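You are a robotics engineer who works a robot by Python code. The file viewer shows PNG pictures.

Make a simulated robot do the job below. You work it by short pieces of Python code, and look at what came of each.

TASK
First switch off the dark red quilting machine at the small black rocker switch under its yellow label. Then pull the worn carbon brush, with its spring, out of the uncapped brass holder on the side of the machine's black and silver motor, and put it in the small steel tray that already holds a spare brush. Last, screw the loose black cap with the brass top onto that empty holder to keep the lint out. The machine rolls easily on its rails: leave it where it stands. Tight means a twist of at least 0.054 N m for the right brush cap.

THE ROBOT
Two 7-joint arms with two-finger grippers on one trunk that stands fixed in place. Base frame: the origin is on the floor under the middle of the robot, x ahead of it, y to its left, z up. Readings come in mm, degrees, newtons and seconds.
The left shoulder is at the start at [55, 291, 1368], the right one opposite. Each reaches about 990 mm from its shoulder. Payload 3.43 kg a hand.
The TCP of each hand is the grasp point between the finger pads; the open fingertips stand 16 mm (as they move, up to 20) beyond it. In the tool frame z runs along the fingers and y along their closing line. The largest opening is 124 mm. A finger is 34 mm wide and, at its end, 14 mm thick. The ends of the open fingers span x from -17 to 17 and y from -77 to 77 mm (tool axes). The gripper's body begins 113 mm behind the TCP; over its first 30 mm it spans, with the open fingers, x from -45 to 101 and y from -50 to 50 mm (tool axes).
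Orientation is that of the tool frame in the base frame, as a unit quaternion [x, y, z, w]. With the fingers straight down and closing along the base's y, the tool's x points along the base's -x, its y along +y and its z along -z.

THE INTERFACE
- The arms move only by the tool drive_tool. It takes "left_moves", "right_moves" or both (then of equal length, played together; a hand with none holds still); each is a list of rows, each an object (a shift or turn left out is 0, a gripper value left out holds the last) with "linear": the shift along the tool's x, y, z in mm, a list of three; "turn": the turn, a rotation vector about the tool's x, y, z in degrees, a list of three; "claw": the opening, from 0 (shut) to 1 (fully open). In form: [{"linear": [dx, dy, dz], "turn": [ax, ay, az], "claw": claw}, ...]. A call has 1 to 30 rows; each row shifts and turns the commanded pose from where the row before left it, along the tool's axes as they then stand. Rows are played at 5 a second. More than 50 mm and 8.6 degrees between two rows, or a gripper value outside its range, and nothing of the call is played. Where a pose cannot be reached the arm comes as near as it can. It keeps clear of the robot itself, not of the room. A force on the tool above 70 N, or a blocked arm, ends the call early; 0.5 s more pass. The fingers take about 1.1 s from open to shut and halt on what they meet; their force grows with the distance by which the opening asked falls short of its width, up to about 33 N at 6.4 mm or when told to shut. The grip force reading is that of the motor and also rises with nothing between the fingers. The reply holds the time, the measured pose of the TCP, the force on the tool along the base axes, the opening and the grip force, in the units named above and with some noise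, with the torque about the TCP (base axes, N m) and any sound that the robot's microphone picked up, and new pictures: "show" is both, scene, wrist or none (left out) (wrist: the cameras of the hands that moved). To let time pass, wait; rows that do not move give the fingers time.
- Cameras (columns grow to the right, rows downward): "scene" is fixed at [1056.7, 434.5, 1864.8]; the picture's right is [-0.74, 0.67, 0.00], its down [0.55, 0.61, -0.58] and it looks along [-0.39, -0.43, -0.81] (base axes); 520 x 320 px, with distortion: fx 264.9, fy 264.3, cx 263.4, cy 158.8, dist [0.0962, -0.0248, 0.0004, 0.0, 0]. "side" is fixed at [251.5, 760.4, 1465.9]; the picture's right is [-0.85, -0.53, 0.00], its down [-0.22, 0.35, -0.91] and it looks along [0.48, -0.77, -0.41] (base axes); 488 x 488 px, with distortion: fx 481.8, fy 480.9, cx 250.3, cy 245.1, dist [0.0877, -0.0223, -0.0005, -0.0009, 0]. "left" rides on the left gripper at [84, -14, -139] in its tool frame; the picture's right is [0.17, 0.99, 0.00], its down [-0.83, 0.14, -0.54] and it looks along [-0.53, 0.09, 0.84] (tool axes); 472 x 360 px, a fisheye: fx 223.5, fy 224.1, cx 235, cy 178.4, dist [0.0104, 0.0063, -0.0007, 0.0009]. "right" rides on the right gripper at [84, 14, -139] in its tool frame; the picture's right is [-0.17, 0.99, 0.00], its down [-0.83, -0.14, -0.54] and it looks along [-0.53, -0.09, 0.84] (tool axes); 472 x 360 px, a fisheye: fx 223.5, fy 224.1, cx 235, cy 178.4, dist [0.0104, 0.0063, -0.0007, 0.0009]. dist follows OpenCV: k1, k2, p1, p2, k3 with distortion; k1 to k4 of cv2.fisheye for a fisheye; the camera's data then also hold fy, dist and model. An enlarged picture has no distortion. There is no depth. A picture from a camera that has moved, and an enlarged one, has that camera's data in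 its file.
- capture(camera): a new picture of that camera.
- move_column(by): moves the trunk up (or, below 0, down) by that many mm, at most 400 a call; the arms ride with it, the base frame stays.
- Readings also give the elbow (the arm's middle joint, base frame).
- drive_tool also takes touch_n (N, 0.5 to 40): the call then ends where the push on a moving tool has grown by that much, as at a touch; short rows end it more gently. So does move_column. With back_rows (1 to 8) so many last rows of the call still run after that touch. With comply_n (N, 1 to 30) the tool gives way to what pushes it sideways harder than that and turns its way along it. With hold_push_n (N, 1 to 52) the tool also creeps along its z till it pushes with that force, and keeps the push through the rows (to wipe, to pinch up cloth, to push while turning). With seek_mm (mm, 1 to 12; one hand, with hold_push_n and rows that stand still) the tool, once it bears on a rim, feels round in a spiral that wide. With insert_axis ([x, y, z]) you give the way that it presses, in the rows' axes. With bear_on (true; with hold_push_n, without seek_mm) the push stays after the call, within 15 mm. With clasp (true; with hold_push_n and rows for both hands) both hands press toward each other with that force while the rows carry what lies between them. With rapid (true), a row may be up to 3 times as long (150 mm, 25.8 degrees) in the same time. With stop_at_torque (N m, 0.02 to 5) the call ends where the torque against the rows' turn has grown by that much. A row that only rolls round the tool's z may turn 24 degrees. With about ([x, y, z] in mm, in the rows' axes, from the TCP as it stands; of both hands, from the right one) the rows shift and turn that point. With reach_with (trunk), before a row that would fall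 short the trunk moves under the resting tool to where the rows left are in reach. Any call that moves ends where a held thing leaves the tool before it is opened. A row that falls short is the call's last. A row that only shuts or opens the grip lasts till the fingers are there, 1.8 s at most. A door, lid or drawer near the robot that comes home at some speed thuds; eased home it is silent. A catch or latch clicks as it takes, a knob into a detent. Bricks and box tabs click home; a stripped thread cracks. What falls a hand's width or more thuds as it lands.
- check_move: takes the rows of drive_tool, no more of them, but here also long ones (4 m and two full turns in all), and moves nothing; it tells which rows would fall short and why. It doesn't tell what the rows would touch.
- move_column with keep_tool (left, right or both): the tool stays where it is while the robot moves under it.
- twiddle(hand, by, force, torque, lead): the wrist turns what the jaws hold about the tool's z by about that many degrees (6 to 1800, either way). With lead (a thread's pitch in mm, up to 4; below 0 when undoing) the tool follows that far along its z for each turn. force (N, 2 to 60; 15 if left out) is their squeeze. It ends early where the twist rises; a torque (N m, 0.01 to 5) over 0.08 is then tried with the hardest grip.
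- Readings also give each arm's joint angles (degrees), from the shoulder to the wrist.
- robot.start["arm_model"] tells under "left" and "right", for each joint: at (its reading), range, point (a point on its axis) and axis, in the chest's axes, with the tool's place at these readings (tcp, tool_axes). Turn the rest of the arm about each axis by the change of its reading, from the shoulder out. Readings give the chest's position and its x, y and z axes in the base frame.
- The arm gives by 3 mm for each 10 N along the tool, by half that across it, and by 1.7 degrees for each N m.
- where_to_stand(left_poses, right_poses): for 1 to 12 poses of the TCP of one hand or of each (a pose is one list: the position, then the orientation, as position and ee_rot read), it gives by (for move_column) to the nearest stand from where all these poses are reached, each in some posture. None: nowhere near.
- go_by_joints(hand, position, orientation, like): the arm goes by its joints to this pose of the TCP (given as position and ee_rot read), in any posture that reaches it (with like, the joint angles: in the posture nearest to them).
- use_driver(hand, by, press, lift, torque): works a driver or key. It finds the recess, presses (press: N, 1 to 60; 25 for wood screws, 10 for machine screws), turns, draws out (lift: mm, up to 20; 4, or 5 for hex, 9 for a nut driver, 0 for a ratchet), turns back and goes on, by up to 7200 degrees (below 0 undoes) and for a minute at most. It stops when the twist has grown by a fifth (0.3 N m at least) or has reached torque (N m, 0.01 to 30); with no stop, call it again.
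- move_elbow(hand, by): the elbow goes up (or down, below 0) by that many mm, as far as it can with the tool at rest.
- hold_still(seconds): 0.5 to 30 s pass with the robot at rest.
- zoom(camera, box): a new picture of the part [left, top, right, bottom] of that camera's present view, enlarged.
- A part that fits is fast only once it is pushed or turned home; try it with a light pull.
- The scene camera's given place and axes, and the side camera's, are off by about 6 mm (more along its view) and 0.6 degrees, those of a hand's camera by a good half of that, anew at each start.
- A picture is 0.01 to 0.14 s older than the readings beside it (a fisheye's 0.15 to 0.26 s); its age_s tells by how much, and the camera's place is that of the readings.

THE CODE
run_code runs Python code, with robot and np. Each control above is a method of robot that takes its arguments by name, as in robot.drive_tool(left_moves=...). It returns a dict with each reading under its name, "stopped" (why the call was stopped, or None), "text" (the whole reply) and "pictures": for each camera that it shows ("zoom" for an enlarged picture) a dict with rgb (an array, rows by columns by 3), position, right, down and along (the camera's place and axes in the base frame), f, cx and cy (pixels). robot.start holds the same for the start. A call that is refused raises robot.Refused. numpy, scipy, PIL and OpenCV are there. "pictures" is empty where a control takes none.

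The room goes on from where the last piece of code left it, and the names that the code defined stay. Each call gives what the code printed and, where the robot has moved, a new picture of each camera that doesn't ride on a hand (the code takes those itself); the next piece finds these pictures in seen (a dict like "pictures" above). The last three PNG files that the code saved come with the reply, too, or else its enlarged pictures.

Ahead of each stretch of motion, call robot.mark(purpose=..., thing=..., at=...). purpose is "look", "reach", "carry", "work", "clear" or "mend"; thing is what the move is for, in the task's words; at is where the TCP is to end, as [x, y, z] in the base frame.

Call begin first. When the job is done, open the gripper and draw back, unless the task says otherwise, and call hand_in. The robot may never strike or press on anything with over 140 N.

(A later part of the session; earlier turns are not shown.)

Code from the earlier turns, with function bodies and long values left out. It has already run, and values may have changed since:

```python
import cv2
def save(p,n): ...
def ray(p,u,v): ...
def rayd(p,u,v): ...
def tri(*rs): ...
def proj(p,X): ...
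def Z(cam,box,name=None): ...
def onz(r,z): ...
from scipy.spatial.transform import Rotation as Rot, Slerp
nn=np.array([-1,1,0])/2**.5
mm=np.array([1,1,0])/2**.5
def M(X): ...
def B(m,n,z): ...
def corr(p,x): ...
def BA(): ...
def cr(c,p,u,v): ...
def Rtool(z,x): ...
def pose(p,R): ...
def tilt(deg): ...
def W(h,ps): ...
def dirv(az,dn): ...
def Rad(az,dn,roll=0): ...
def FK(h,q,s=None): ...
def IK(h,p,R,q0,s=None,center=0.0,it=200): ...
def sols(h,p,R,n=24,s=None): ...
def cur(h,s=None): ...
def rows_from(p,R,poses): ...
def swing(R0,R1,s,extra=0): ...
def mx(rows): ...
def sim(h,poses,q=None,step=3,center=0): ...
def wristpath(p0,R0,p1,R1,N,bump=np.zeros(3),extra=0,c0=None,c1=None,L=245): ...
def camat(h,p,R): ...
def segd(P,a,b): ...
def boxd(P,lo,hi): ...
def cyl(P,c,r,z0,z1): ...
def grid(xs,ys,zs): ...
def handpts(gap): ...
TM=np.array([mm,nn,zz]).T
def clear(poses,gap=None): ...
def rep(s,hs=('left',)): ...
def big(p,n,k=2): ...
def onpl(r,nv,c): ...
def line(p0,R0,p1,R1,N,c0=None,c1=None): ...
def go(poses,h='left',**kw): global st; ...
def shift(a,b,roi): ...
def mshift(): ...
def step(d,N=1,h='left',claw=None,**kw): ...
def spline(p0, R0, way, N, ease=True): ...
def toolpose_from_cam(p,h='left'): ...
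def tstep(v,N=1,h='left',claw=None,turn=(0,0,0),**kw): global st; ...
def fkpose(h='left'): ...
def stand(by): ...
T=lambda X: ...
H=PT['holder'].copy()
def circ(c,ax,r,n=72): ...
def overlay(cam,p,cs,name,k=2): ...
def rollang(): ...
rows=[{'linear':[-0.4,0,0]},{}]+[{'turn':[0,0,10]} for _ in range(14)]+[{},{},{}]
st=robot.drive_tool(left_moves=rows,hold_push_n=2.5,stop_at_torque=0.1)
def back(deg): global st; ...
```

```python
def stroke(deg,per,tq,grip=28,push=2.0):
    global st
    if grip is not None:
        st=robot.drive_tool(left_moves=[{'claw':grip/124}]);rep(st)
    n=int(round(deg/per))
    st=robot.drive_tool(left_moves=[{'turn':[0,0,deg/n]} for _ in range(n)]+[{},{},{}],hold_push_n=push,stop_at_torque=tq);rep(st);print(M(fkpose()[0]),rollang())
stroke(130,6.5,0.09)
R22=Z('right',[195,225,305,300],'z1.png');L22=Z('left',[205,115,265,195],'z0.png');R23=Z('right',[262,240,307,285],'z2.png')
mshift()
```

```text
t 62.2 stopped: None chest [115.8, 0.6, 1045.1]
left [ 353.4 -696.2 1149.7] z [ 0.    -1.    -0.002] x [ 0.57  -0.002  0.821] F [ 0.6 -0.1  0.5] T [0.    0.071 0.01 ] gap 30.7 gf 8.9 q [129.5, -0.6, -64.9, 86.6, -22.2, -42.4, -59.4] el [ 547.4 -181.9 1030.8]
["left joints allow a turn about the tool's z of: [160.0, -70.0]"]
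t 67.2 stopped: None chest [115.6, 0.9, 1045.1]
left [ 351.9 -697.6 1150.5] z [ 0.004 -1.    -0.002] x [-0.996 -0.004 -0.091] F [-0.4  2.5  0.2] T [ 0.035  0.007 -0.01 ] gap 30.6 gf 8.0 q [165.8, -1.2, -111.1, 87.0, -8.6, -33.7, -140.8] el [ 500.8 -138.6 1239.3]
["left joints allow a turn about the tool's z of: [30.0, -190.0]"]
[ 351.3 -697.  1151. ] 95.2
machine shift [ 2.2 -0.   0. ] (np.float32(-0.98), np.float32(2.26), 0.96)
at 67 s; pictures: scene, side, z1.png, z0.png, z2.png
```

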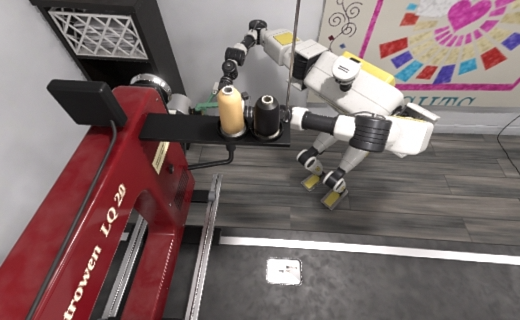

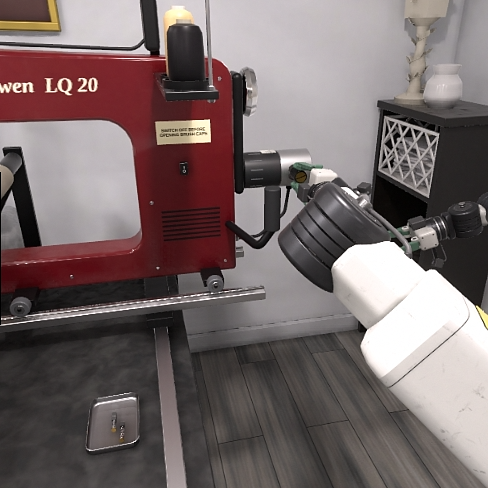

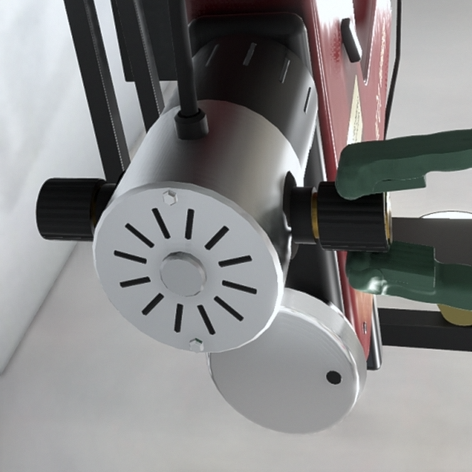

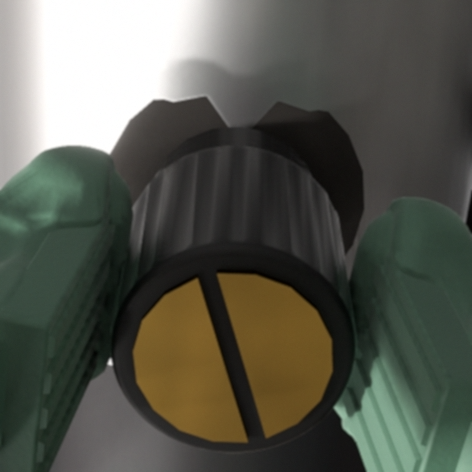

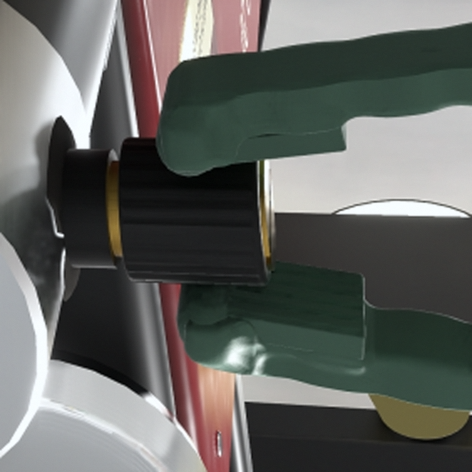

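```python
def back(deg,dz=-1.0):
    global st
    n=int(np.ceil(deg/22))
    st=robot.drive_tool(left_moves=[{'claw':40/124}]+[{'turn':[0,0,-deg/n],'linear':[0,0,dz/n]} for _ in range(n)]);rep(st);print(M(fkpose()[0]),rollang())
back(130)
L23=Z('left',[205,115,265,195],'z1.png')
stroke(130,6.5,0.09)
L24=Z('left',[205,115,265,195],'z0.png');R24=Z('right',[262,240,307,285],'z2.png')
mshift()
```

```text
t 69.3 stopped: None chest [114.7, 0.3, 1044.6]
left [ 352.3 -697.9 1150.2] z [ 0.    -1.     0.001] x [0.577 0.001 0.817] F [-0.5 -0.6 -0.5] T [-0.021 -0.007  0.02 ] gap 39.7 gf 0.0 q [128.2, -1.1, -63.7, 86.4, -21.9, -42.6, -61.0] el [ 543.4 -183.8 1027.5]
["left joints allow a turn about the tool's z of: [160.0, -60.0]"]
[ 352.1 -696.5 1148.9] -35.3
t 69.8 stopped: None chest [114.9, 0.2, 1044.6]
left [ 352.1 -698.  1150.3] z [-0.004 -1.     0.001] x [ 0.571 -0.001  0.821] F [0.4 0.7 0. ] T [-0.057 -0.014 -0.01 ] gap 30.3 gf 8.0 q [128.4, -1.1, -63.8, 86.4, -21.9, -42.6, -61.3] el [ 547.5 -184.2 1028.8]
["left joints allow a turn about the tool's z of: [160.0, -60.0]"]
t 74.6 stopped: None chest [114.7, 0.1, 1044.6]
left [ 351.5 -699.3 1151.1] z [-0.004 -1.    -0.003] x [-0.996  0.004 -0.09 ] F [-3.1  2.3 -0.4] T [ 0.007 -0.007 -0.04 ] gap 30.3 gf 8.8 q [164.8, -0.8, -110.1, 86.7, -8.7, -33.2, -142.1] el [ 504.7 -140.4 1234.2]
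["left joints allow a turn about the tool's z of: [30.0, -190.0]"]
[ 350.7 -698.  1149.8] 95.2
machine shift [2.4 0.1 0. ] (np.float32(-0.87), np.float32(2.56), 0.98)
at 75 s; pictures: scene, side, z1.png, z0.png, z2.png
```

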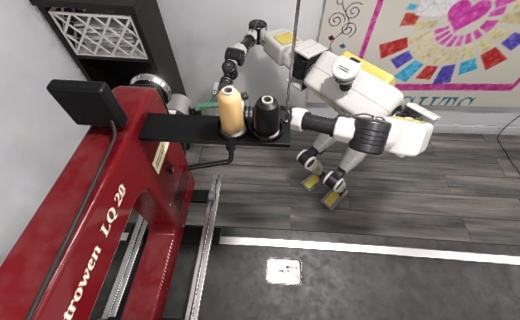

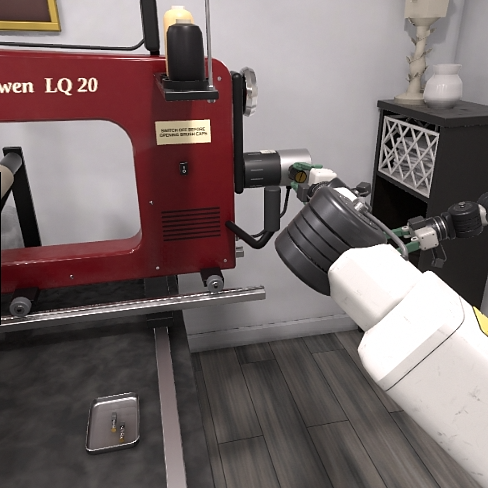

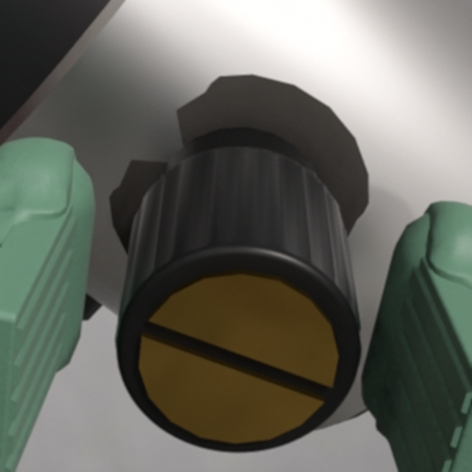

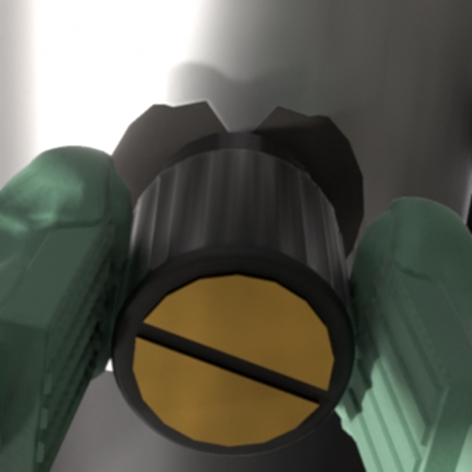

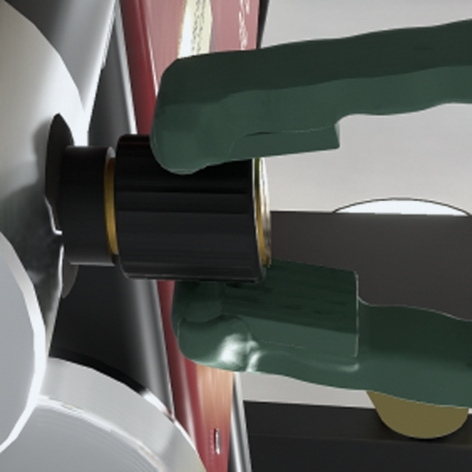

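```python
def back(deg,dz=-1.0,dx=0.0):
    global st
    n=int(np.ceil(deg/22))
    rows=[{'claw':40/124}]+[{'turn':[0,0,-deg/n],'linear':[dx if i==0 else 0,0,dz/n]} for i in range(n)]
    st=robot.drive_tool(left_moves=rows);rep(st);print(M(fkpose()[0]),rollang())
back(130,-2.0,-0.8)
L23=Z('left',[205,115,265,195],'z1.png')
stroke(130,6.5,0.09)
L24=Z('left',[205,115,265,195],'z0.png');R24=Z('right',[262,240,307,285],'z2.png')
mshift()
```

```text
t 76.9 stopped: None chest [116.0, -0.6, 1045.5]
left [ 351.9 -697.6 1151.3] z [-0.001 -1.    -0.006] x [ 0.574 -0.006  0.819] F [-0.2 -0.2 -0.9] T [-0.035 -0.007  0.03 ] gap 39.6 gf 0.2 q [127.4, -1.7, -61.9, 86.1, -23.1, -42.9, -62.6] el [ 541.1 -183.1 1020.4]
["left joints allow a turn about the tool's z of: [160.0, -60.0]"]
[ 352.6 -698.2 1151.2] -35.0
t 77.8 stopped: None chest [115.9, -0.6, 1045.5]
left [ 351.4 -697.6 1151.6] z [-0.003 -1.    -0.005] x [ 0.573 -0.005  0.82 ] F [ 0.1  0.9 -0.3] T [0.035 0.007 0.01 ] gap 30.2 gf 9.0 q [127.4, -1.6, -61.9, 86.1, -22.9, -42.8, -62.7] el [ 541.1 -183.1 1020.4]
["left joints allow a turn about the tool's z of: [160.0, -60.0]"]
t 83.0 stopped: None chest [116.0, -0.4, 1045.5]
left [ 353.5 -699.1 1149.7] z [ 0.001 -1.    -0.002] x [-0.996 -0.001 -0.088] F [-1.5  2.1  0.4] T [ 0.021 -0.035 -0.01 ] gap 30.2 gf 8.8 q [163.8, -0.5, -108.8, 86.6, -9.4, -33.6, -143.3] el [ 504.9 -145.7 1230.5]
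["left joints allow a turn about the tool's z of: [30.0, -180.0]"]
[ 352.6 -699.7 1150.4] 95.0
machine shift [ 4.1 -0.1  0. ] (np.float32(-1.87), np.float32(4.28), 0.95)
at 83 s; pictures: scene, side, z1.png, z0.png, z2.png
```

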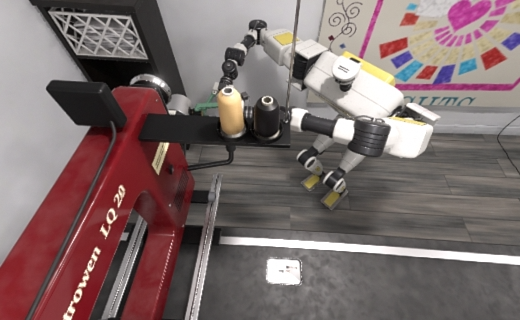

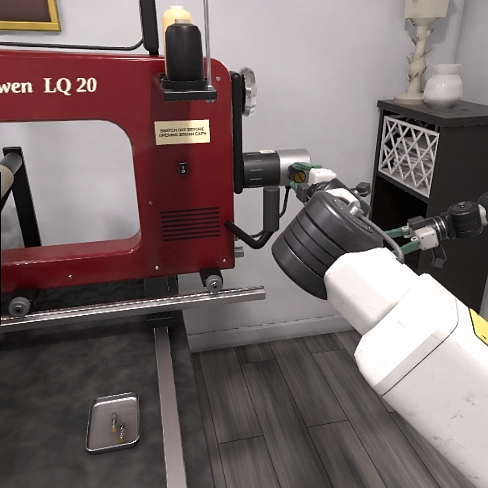

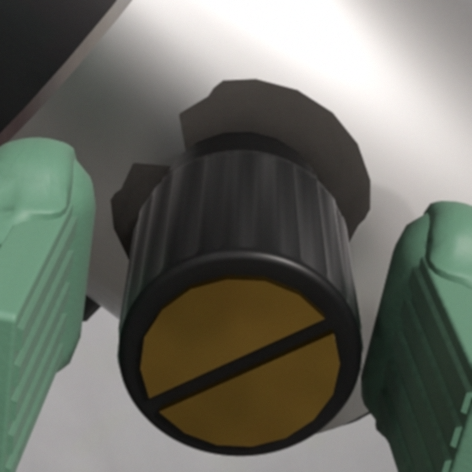

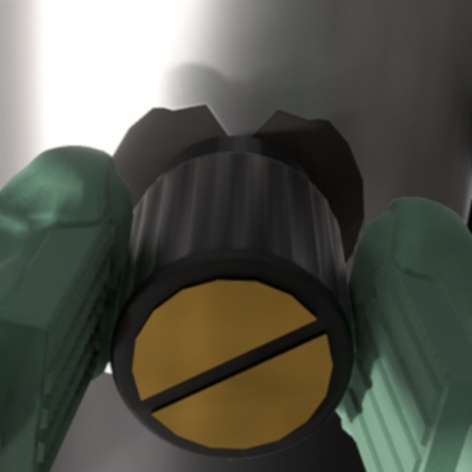

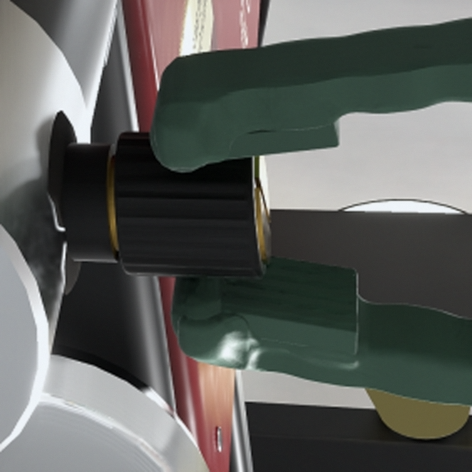

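```python
def stroke(deg,per,tq,grip=28,push=2.0,dm=0):
    global st
    if grip is not None:
        st=robot.drive_tool(left_moves=[{'claw':grip/124}]);rep(st)
    n=int(round(deg/per));p,R=cur('left')
    poses=[(p+mm*dm*i/n,R*Rot.from_rotvec([0,0,np.radians(deg*i/n)])) for i in range(1,n+1)]
    st=robot.drive_tool(left_moves=rows_from(p,R,poses)+[{},{},{}],hold_push_n=push,stop_at_torque=tq);rep(st);print(M(fkpose()[0]),rollang())
back(130,-2.5,0)
L23=Z('left',[205,115,265,195],'z1.png')
stroke(130,6.5,0.09,dm=-3,push=1.5)
L24=Z('left',[205,115,265,195],'z0.png');R24=Z('right',[262,240,307,285],'z2.png')
mshift()
```

```text
t 85.3 stopped: None chest [116.1, -0.5, 1045.3]
left [ 354.2 -697.6 1149.9] z [-0.001 -1.    -0.005] x [ 0.574 -0.004  0.819] F [-0.6 -0.9 -0.3] T [ 0.021 -0.021 -0.02 ] gap 39.4 gf 0.2 q [126.7, -1.9, -60.9, 86.2, -23.2, -43.3, -63.6] el [ 543.6 -188.8 1014.1]
["left joints allow a turn about the tool's z of: [160.0, -60.0]"]
[ 354.3 -697.6 1152. ] -35.0
t 85.9 stopped: None chest [116.1, -0.6, 1045.3]
left [ 354.  -697.4 1150.1] z [-0.001 -1.    -0.005] x [ 0.574 -0.004  0.819] F [0.6 0.8 0.3] T [0.007 0.007 0.02 ] gap 30.2 gf 6.8 q [126.7, -1.9, -61.0, 86.2, -23.1, -43.4, -63.7] el [ 540.2 -189.3 1015.7]
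["left joints allow a turn about the tool's z of: [160.0, -60.0]"]
t 87.5 stopped: stopped in row 4 (left hand): the torque grew by the amount asked; the commanded pose is now the measured one chest [116.2, -0.5, 1045.3]
left [ 353.7 -697.8 1149.5] z [ 0.002 -1.    -0.004] x [ 0.305 -0.003  0.952] F [0.5 0.2 0.8] T [0.007 0.007 0.02 ] gap 30.2 gf 7.0 q [131.5, 0.0, -67.4, 86.3, -21.8, -41.8, -73.6] el [ 549.7 -179.  1046.6]
["left joints allow a turn about the tool's z of: [150.0, -70.0]", 'stopped in row 4 (left hand): the torque grew by the amount asked; the commanded pose is now the measured one']
[ 354.  -698.2 1150.4] -17.8
machine shift [ 4.1 -0.1  0. ] (np.float32(-1.88), np.float32(4.29), 0.95)
at 88 s; pictures: scene, side, z1.png, z0.png, z2.png
```

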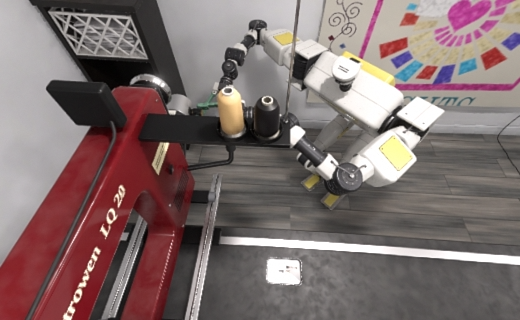

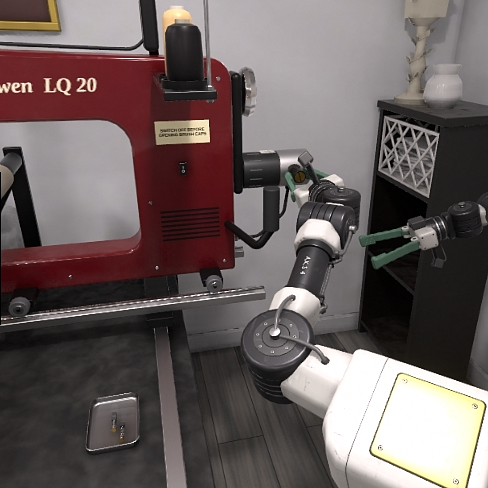

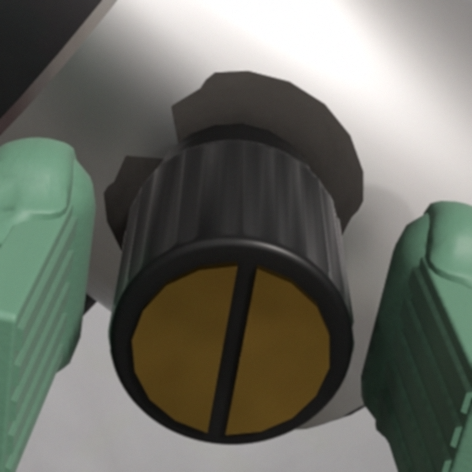

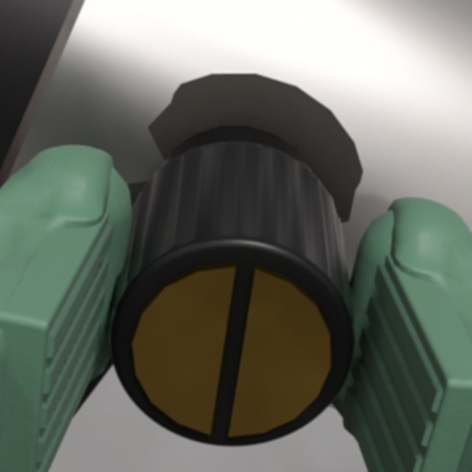

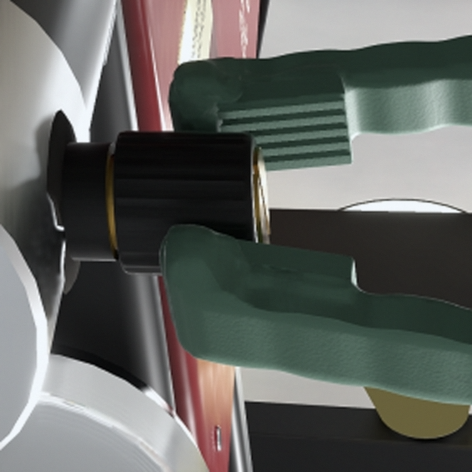

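```python
def twist(n=3,s=0.7):
    global st
    v=[]
    for _ in range(n):
        st=robot.hold_still(seconds=s);v.append(np.array(st['left_moment'])@TM)
    v=np.array(v);print('T',v.round(3).tolist(),'mean n',v[:,1].mean().round(3),'roll',rollang());return v[:,1].mean()
tstep([0,0,0],3,turn=[0,0,3],stop_at_torque=0.16)
twist()
L25=Z('left',[205,115,265,195],'z0.png')
```

```text
t 88.7 stopped: None chest [116.0, -0.4, 1045.3]
left [ 355.3 -697.3 1149.8] z [ 0.003 -1.    -0.006] x [ 0.26  -0.005  0.966] F [-0.8  2.9 -0.6] T [0.028 0.099 0.   ] gap 30.2 gf 7.0 q [132.3, 0.2, -68.3, 86.2, -21.9, -41.5, -75.1] el [ 547.8 -178.7 1051.2]
["left joints allow a turn about the tool's z of: [140.0, -70.0]"]
T [[0.0, 0.085, 0.04], [-0.028, 0.014, -0.05], [0.007, 0.021, -0.03]] mean n 0.04 roll -14.9
at 91 s; pictures: scene, side, z0.png
```

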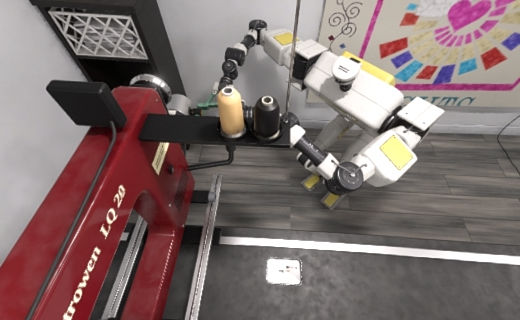

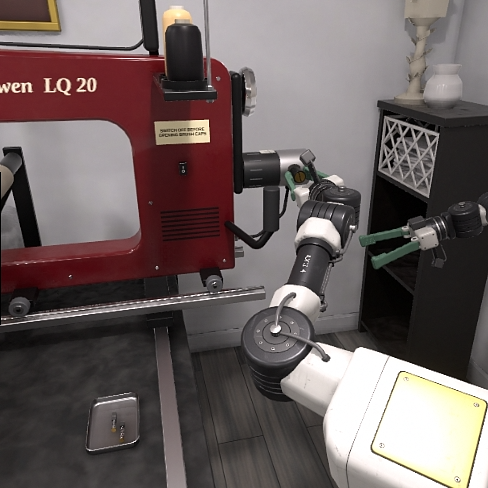

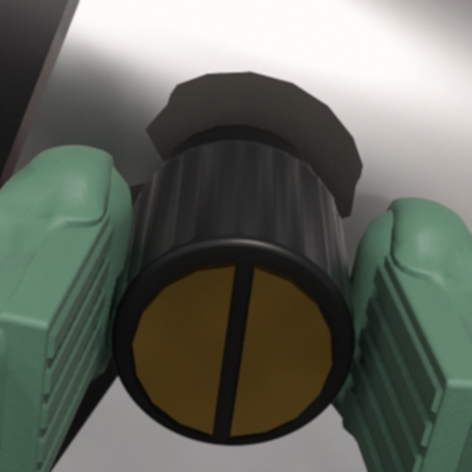

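```python
def slot(p):
    im=p['rgb'].astype(float);br=((im[...,0]-im[...,2])>28)&(im[...,0]>im[...,1]);br[:240]=0
    n,lab,stt,cen=cv2.connectedComponentsWithStats(br.astype(np.uint8));o=np.argsort(-stt[1:,4])[:2]+1
    m=np.isin(lab,o);hull=cv2.convexHull(np.argwhere(m)[:,::-1].astype(np.int32));Hm=np.zeros(m.shape,np.uint8);cv2.fillConvexPoly(Hm,hull,1);Hm=cv2.erode(Hm,np.ones((15,15)))
    P=np.argwhere((Hm>0)&~m)[:,::-1].astype(float);w,v=np.linalg.eigh(np.cov(P.T));d=v[:,1]*np.sign(-v[1,1]);return round(float(np.degrees(np.arctan2(d[0],-d[1]))),2)
print(slot(L23),slot(L24),slot(L25))
for k in range(2):
    tstep([0,0,0],2,turn=[0,0,2.5],stop_at_torque=0.12)
    L26=Z('left',[205,115,265,195],'z0.png');print('roll',rollang(),'slot',slot(L26))
    if st['stopped'] or (np.array(st['left_moment'])@nn)>0.14: break
```

```text
10.51 8.88 8.03
t 91.5 stopped: None chest [116.0, -0.6, 1045.3]
left [ 355.3 -697.4 1149.7] z [ 0.003 -1.     0.001] x [0.216 0.001 0.976] F [-0.  -0.1  0.6] T [0.007 0.106 0.04 ] gap 30.2 gf 7.6 q [133.0, 0.5, -69.6, 86.3, -20.9, -41.3, -77.0] el [ 553.9 -179.5 1055. ]
["left joints allow a turn about the tool's z of: [140.0, -80.0]"]
roll -12.5 slot 7.92
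t 92.4 stopped: None chest [116.3, -0.4, 1045.2]
left [ 355.2 -697.4 1149.8] z [ 0.008 -1.    -0.001] x [0.168 0.    0.986] F [1.3 0.8 0.2] T [-0.014  0.042  0.03 ] gap 30.2 gf 9.5 q [133.8, 0.7, -70.5, 86.4, -20.9, -41.2, -78.4] el [ 552.3 -177.3 1061. ]
["left joints allow a turn about the tool's z of: [140.0, -80.0]"]
roll -9.7 slot 6.04
at 92 s; pictures: scene, side, z0.png
```

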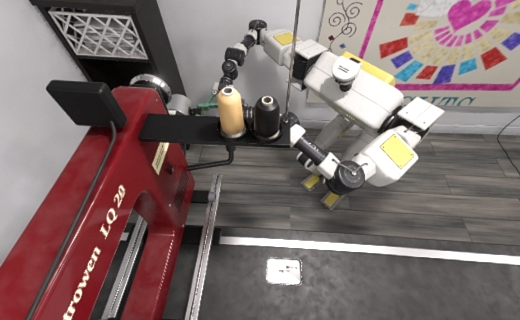

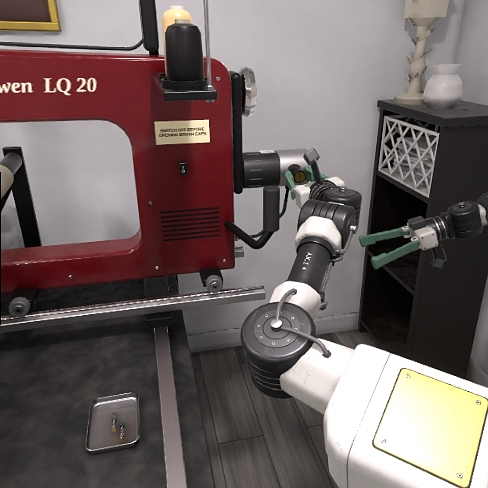

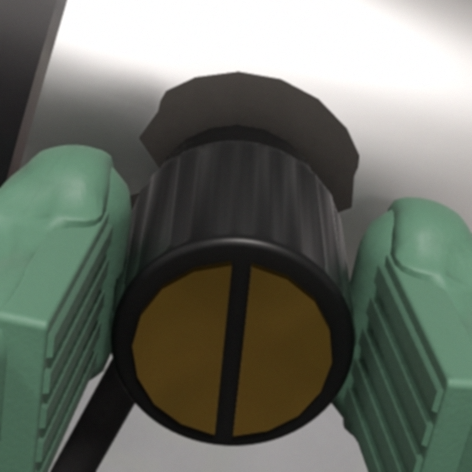

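```python
st=robot.drive_tool(left_moves=[{'claw':24.5/124}]);rep(st)
L26=Z('left',[205,115,265,195]);print('roll',rollang(),'slot',slot(L26))
for k in range(3):
    tstep([0,0,0],3,turn=[0,0,3],stop_at_torque=0.11)
    L26=Z('left',[205,115,265,195],'z0.png');print('roll',rollang(),'slot',slot(L26))
    if st['stopped'] or (np.array(st['left_moment'])@nn)>0.12: break
R26=Z('right',[262,240,307,285],'z2.png')
```

```text
t 93.0 stopped: None chest [116.2, -0.5, 1045.3]
left [ 355.3 -697.5 1149.8] z [ 0.008 -1.    -0.001] x [0.168 0.    0.986] F [ 1.6 -0.3  0.1] T [0.035 0.035 0.   ] gap 30.2 gf 24.4 q [133.8, 0.7, -70.4, 86.4, -20.9, -41.2, -78.4] el [ 552.3 -177.3 1061. ]
["left joints allow a turn about the tool's z of: [140.0, -80.0]"]
roll -9.7 slot 5.98
t 93.8 stopped: stopped in row 2 (left hand): the torque grew by the amount asked; the commanded pose is now the measured one chest [116.1, -0.6, 1045.3]
left [ 355.2 -697.4 1149.6] z [ 0.005 -1.    -0.002] x [ 0.165 -0.001  0.986] F [0.8 0.6 0.2] T [-0.    -0.085  0.   ] gap 30.9 gf 20.6 q [133.9, 0.7, -70.5, 86.4, -21.0, -41.2, -78.5] el [ 552.3 -177.3 1061. ]
["left joints allow a turn about the tool's z of: [140.0, -80.0]", 'stopped in row 2 (left hand): the torque grew by the amount asked; the commanded pose is now the measured one']
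roll -9.5 slot 5.32
at 94 s; pictures: scene, side, z0.png, z2.png
```

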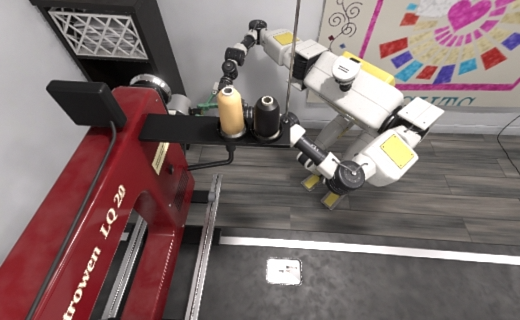

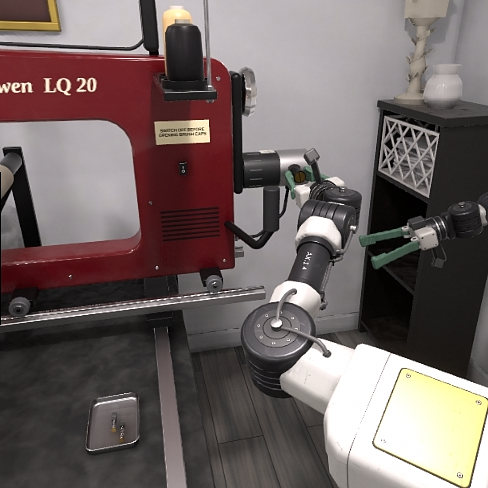

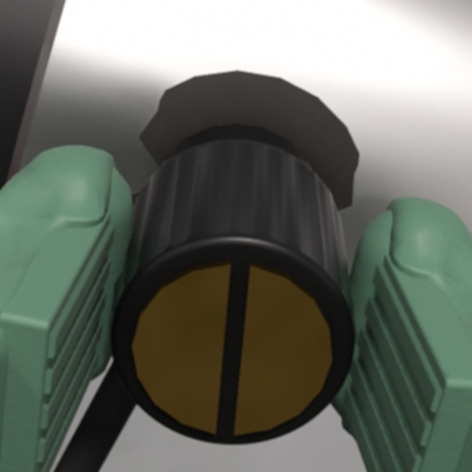

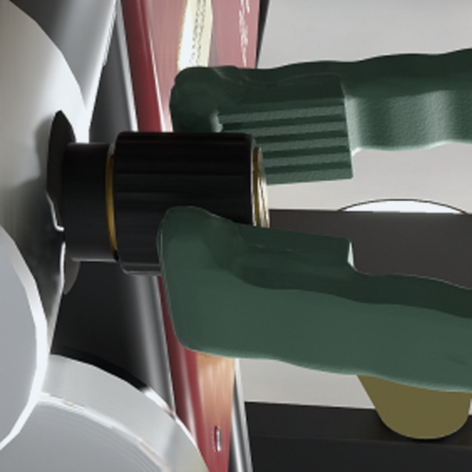

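```python
tstep([0,0,0],2,turn=[0,0,1.0])
L27=Z('left',[205,115,265,195],'z0.png');print('roll',rollang(),'slot',slot(L27))
twist(3,0.5)
```

```text
t 94.4 stopped: None chest [116.2, -0.6, 1045.3]
left [ 355.3 -697.5 1149.6] z [ 0.003 -1.    -0.001] x [ 0.164 -0.001  0.987] F [0.6 0.1 0.1] T [-0.021  0.262 -0.01 ] gap 30.9 gf 20.1 q [133.9, 0.7, -70.5, 86.3, -21.0, -41.2, -78.6] el [ 552.8 -177.1 1059.3]
["left joints allow a turn about the tool's z of: [140.0, -80.0]"]
roll -9.4 slot 5.73
T [[-0.057, 0.24, -0.01], [-0.0, 0.198, 0.05], [-0.014, 0.255, 0.0]] mean n 0.231 roll -9.2
at 96 s; pictures: scene, side, z0.png
```

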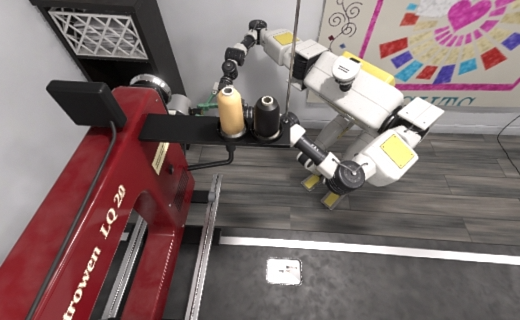

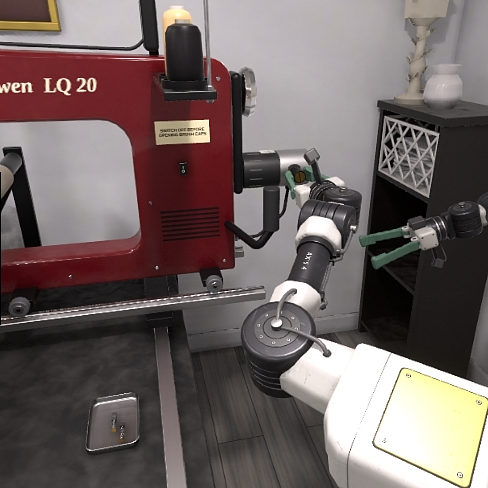

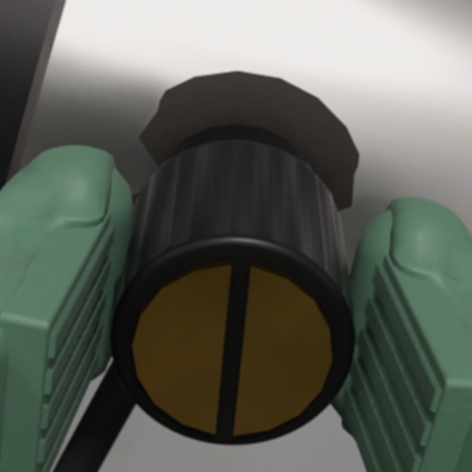

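```python
p,R=cur('left');e=p+B(-15,160,0)
robot.mark(purpose="clear",thing="black cap with the brass top",at=e.round(0).tolist())
go([(p,R,52/124),(p+B(0,15,0),R),(p+B(0,45,0),R),(p+B(-4,85,0),R),(p+B(-10,125,0),R),(p+B(-14,150,0),R),(e,R)])
mshift()
a=Z('right',[195,195,315,300],'z0.png');b=Z('side',[70,380,160,470],'z1.png');c=Z('side',[150,110,325,215],'z2.png')
```

```text
t 98.2 stopped: None chest [115.7, -0.9, 1045.8]
left [ 339.  -537.1 1151.2] z [ 0.008 -1.    -0.001] x [ 0.153 -0.     0.988] F [ 0.3 -0.1 -0.8] T [-0.021  0.021 -0.02 ] gap 52.5 gf 0.1 q [132.4, 12.2, -60.5, 118.8, -49.1, -55.7, -54.1] el [ 603.1 -118.6 1055.7]
["left joints allow a turn about the tool's z of: [140.0, -150.0]"]
machine shift [ 4.1 -0.1  0. ] (np.float32(-1.86), np.float32(4.28), 0.95)
at 98 s; pictures: scene, side, z0.png, z1.png, z2.png
```

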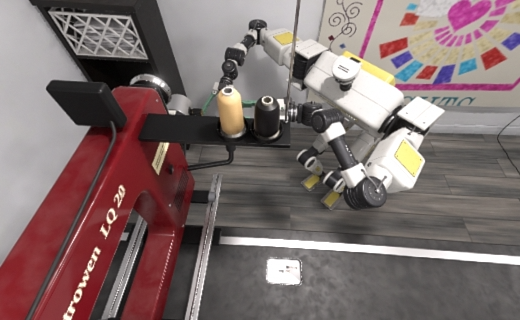

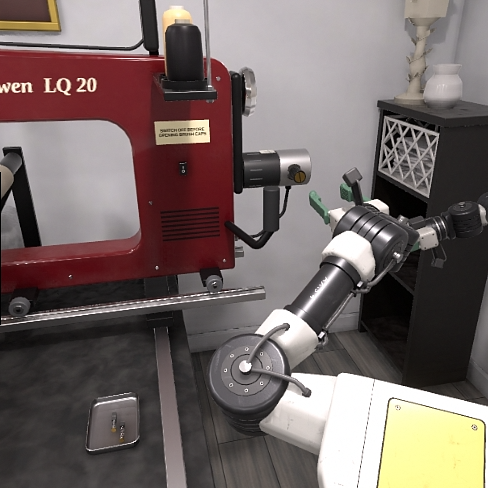

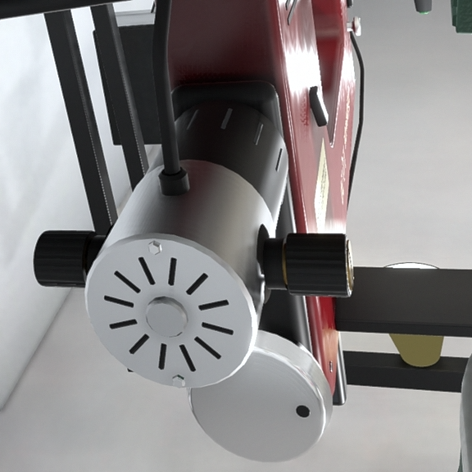

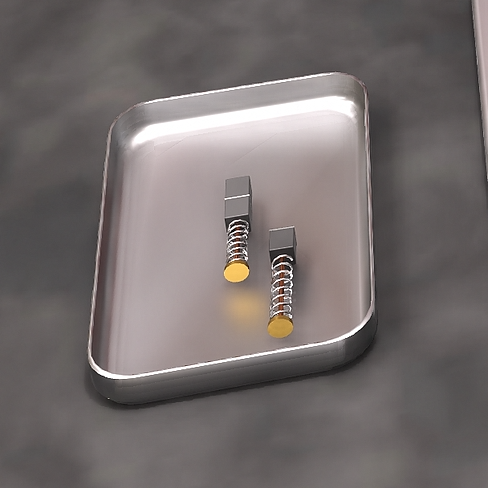

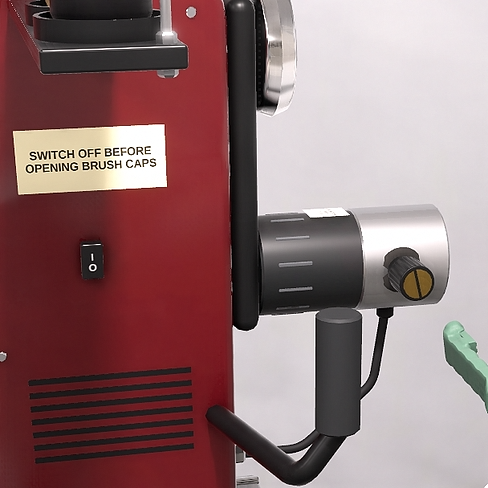

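Request:
hand_in()

```text
Handed in.
```

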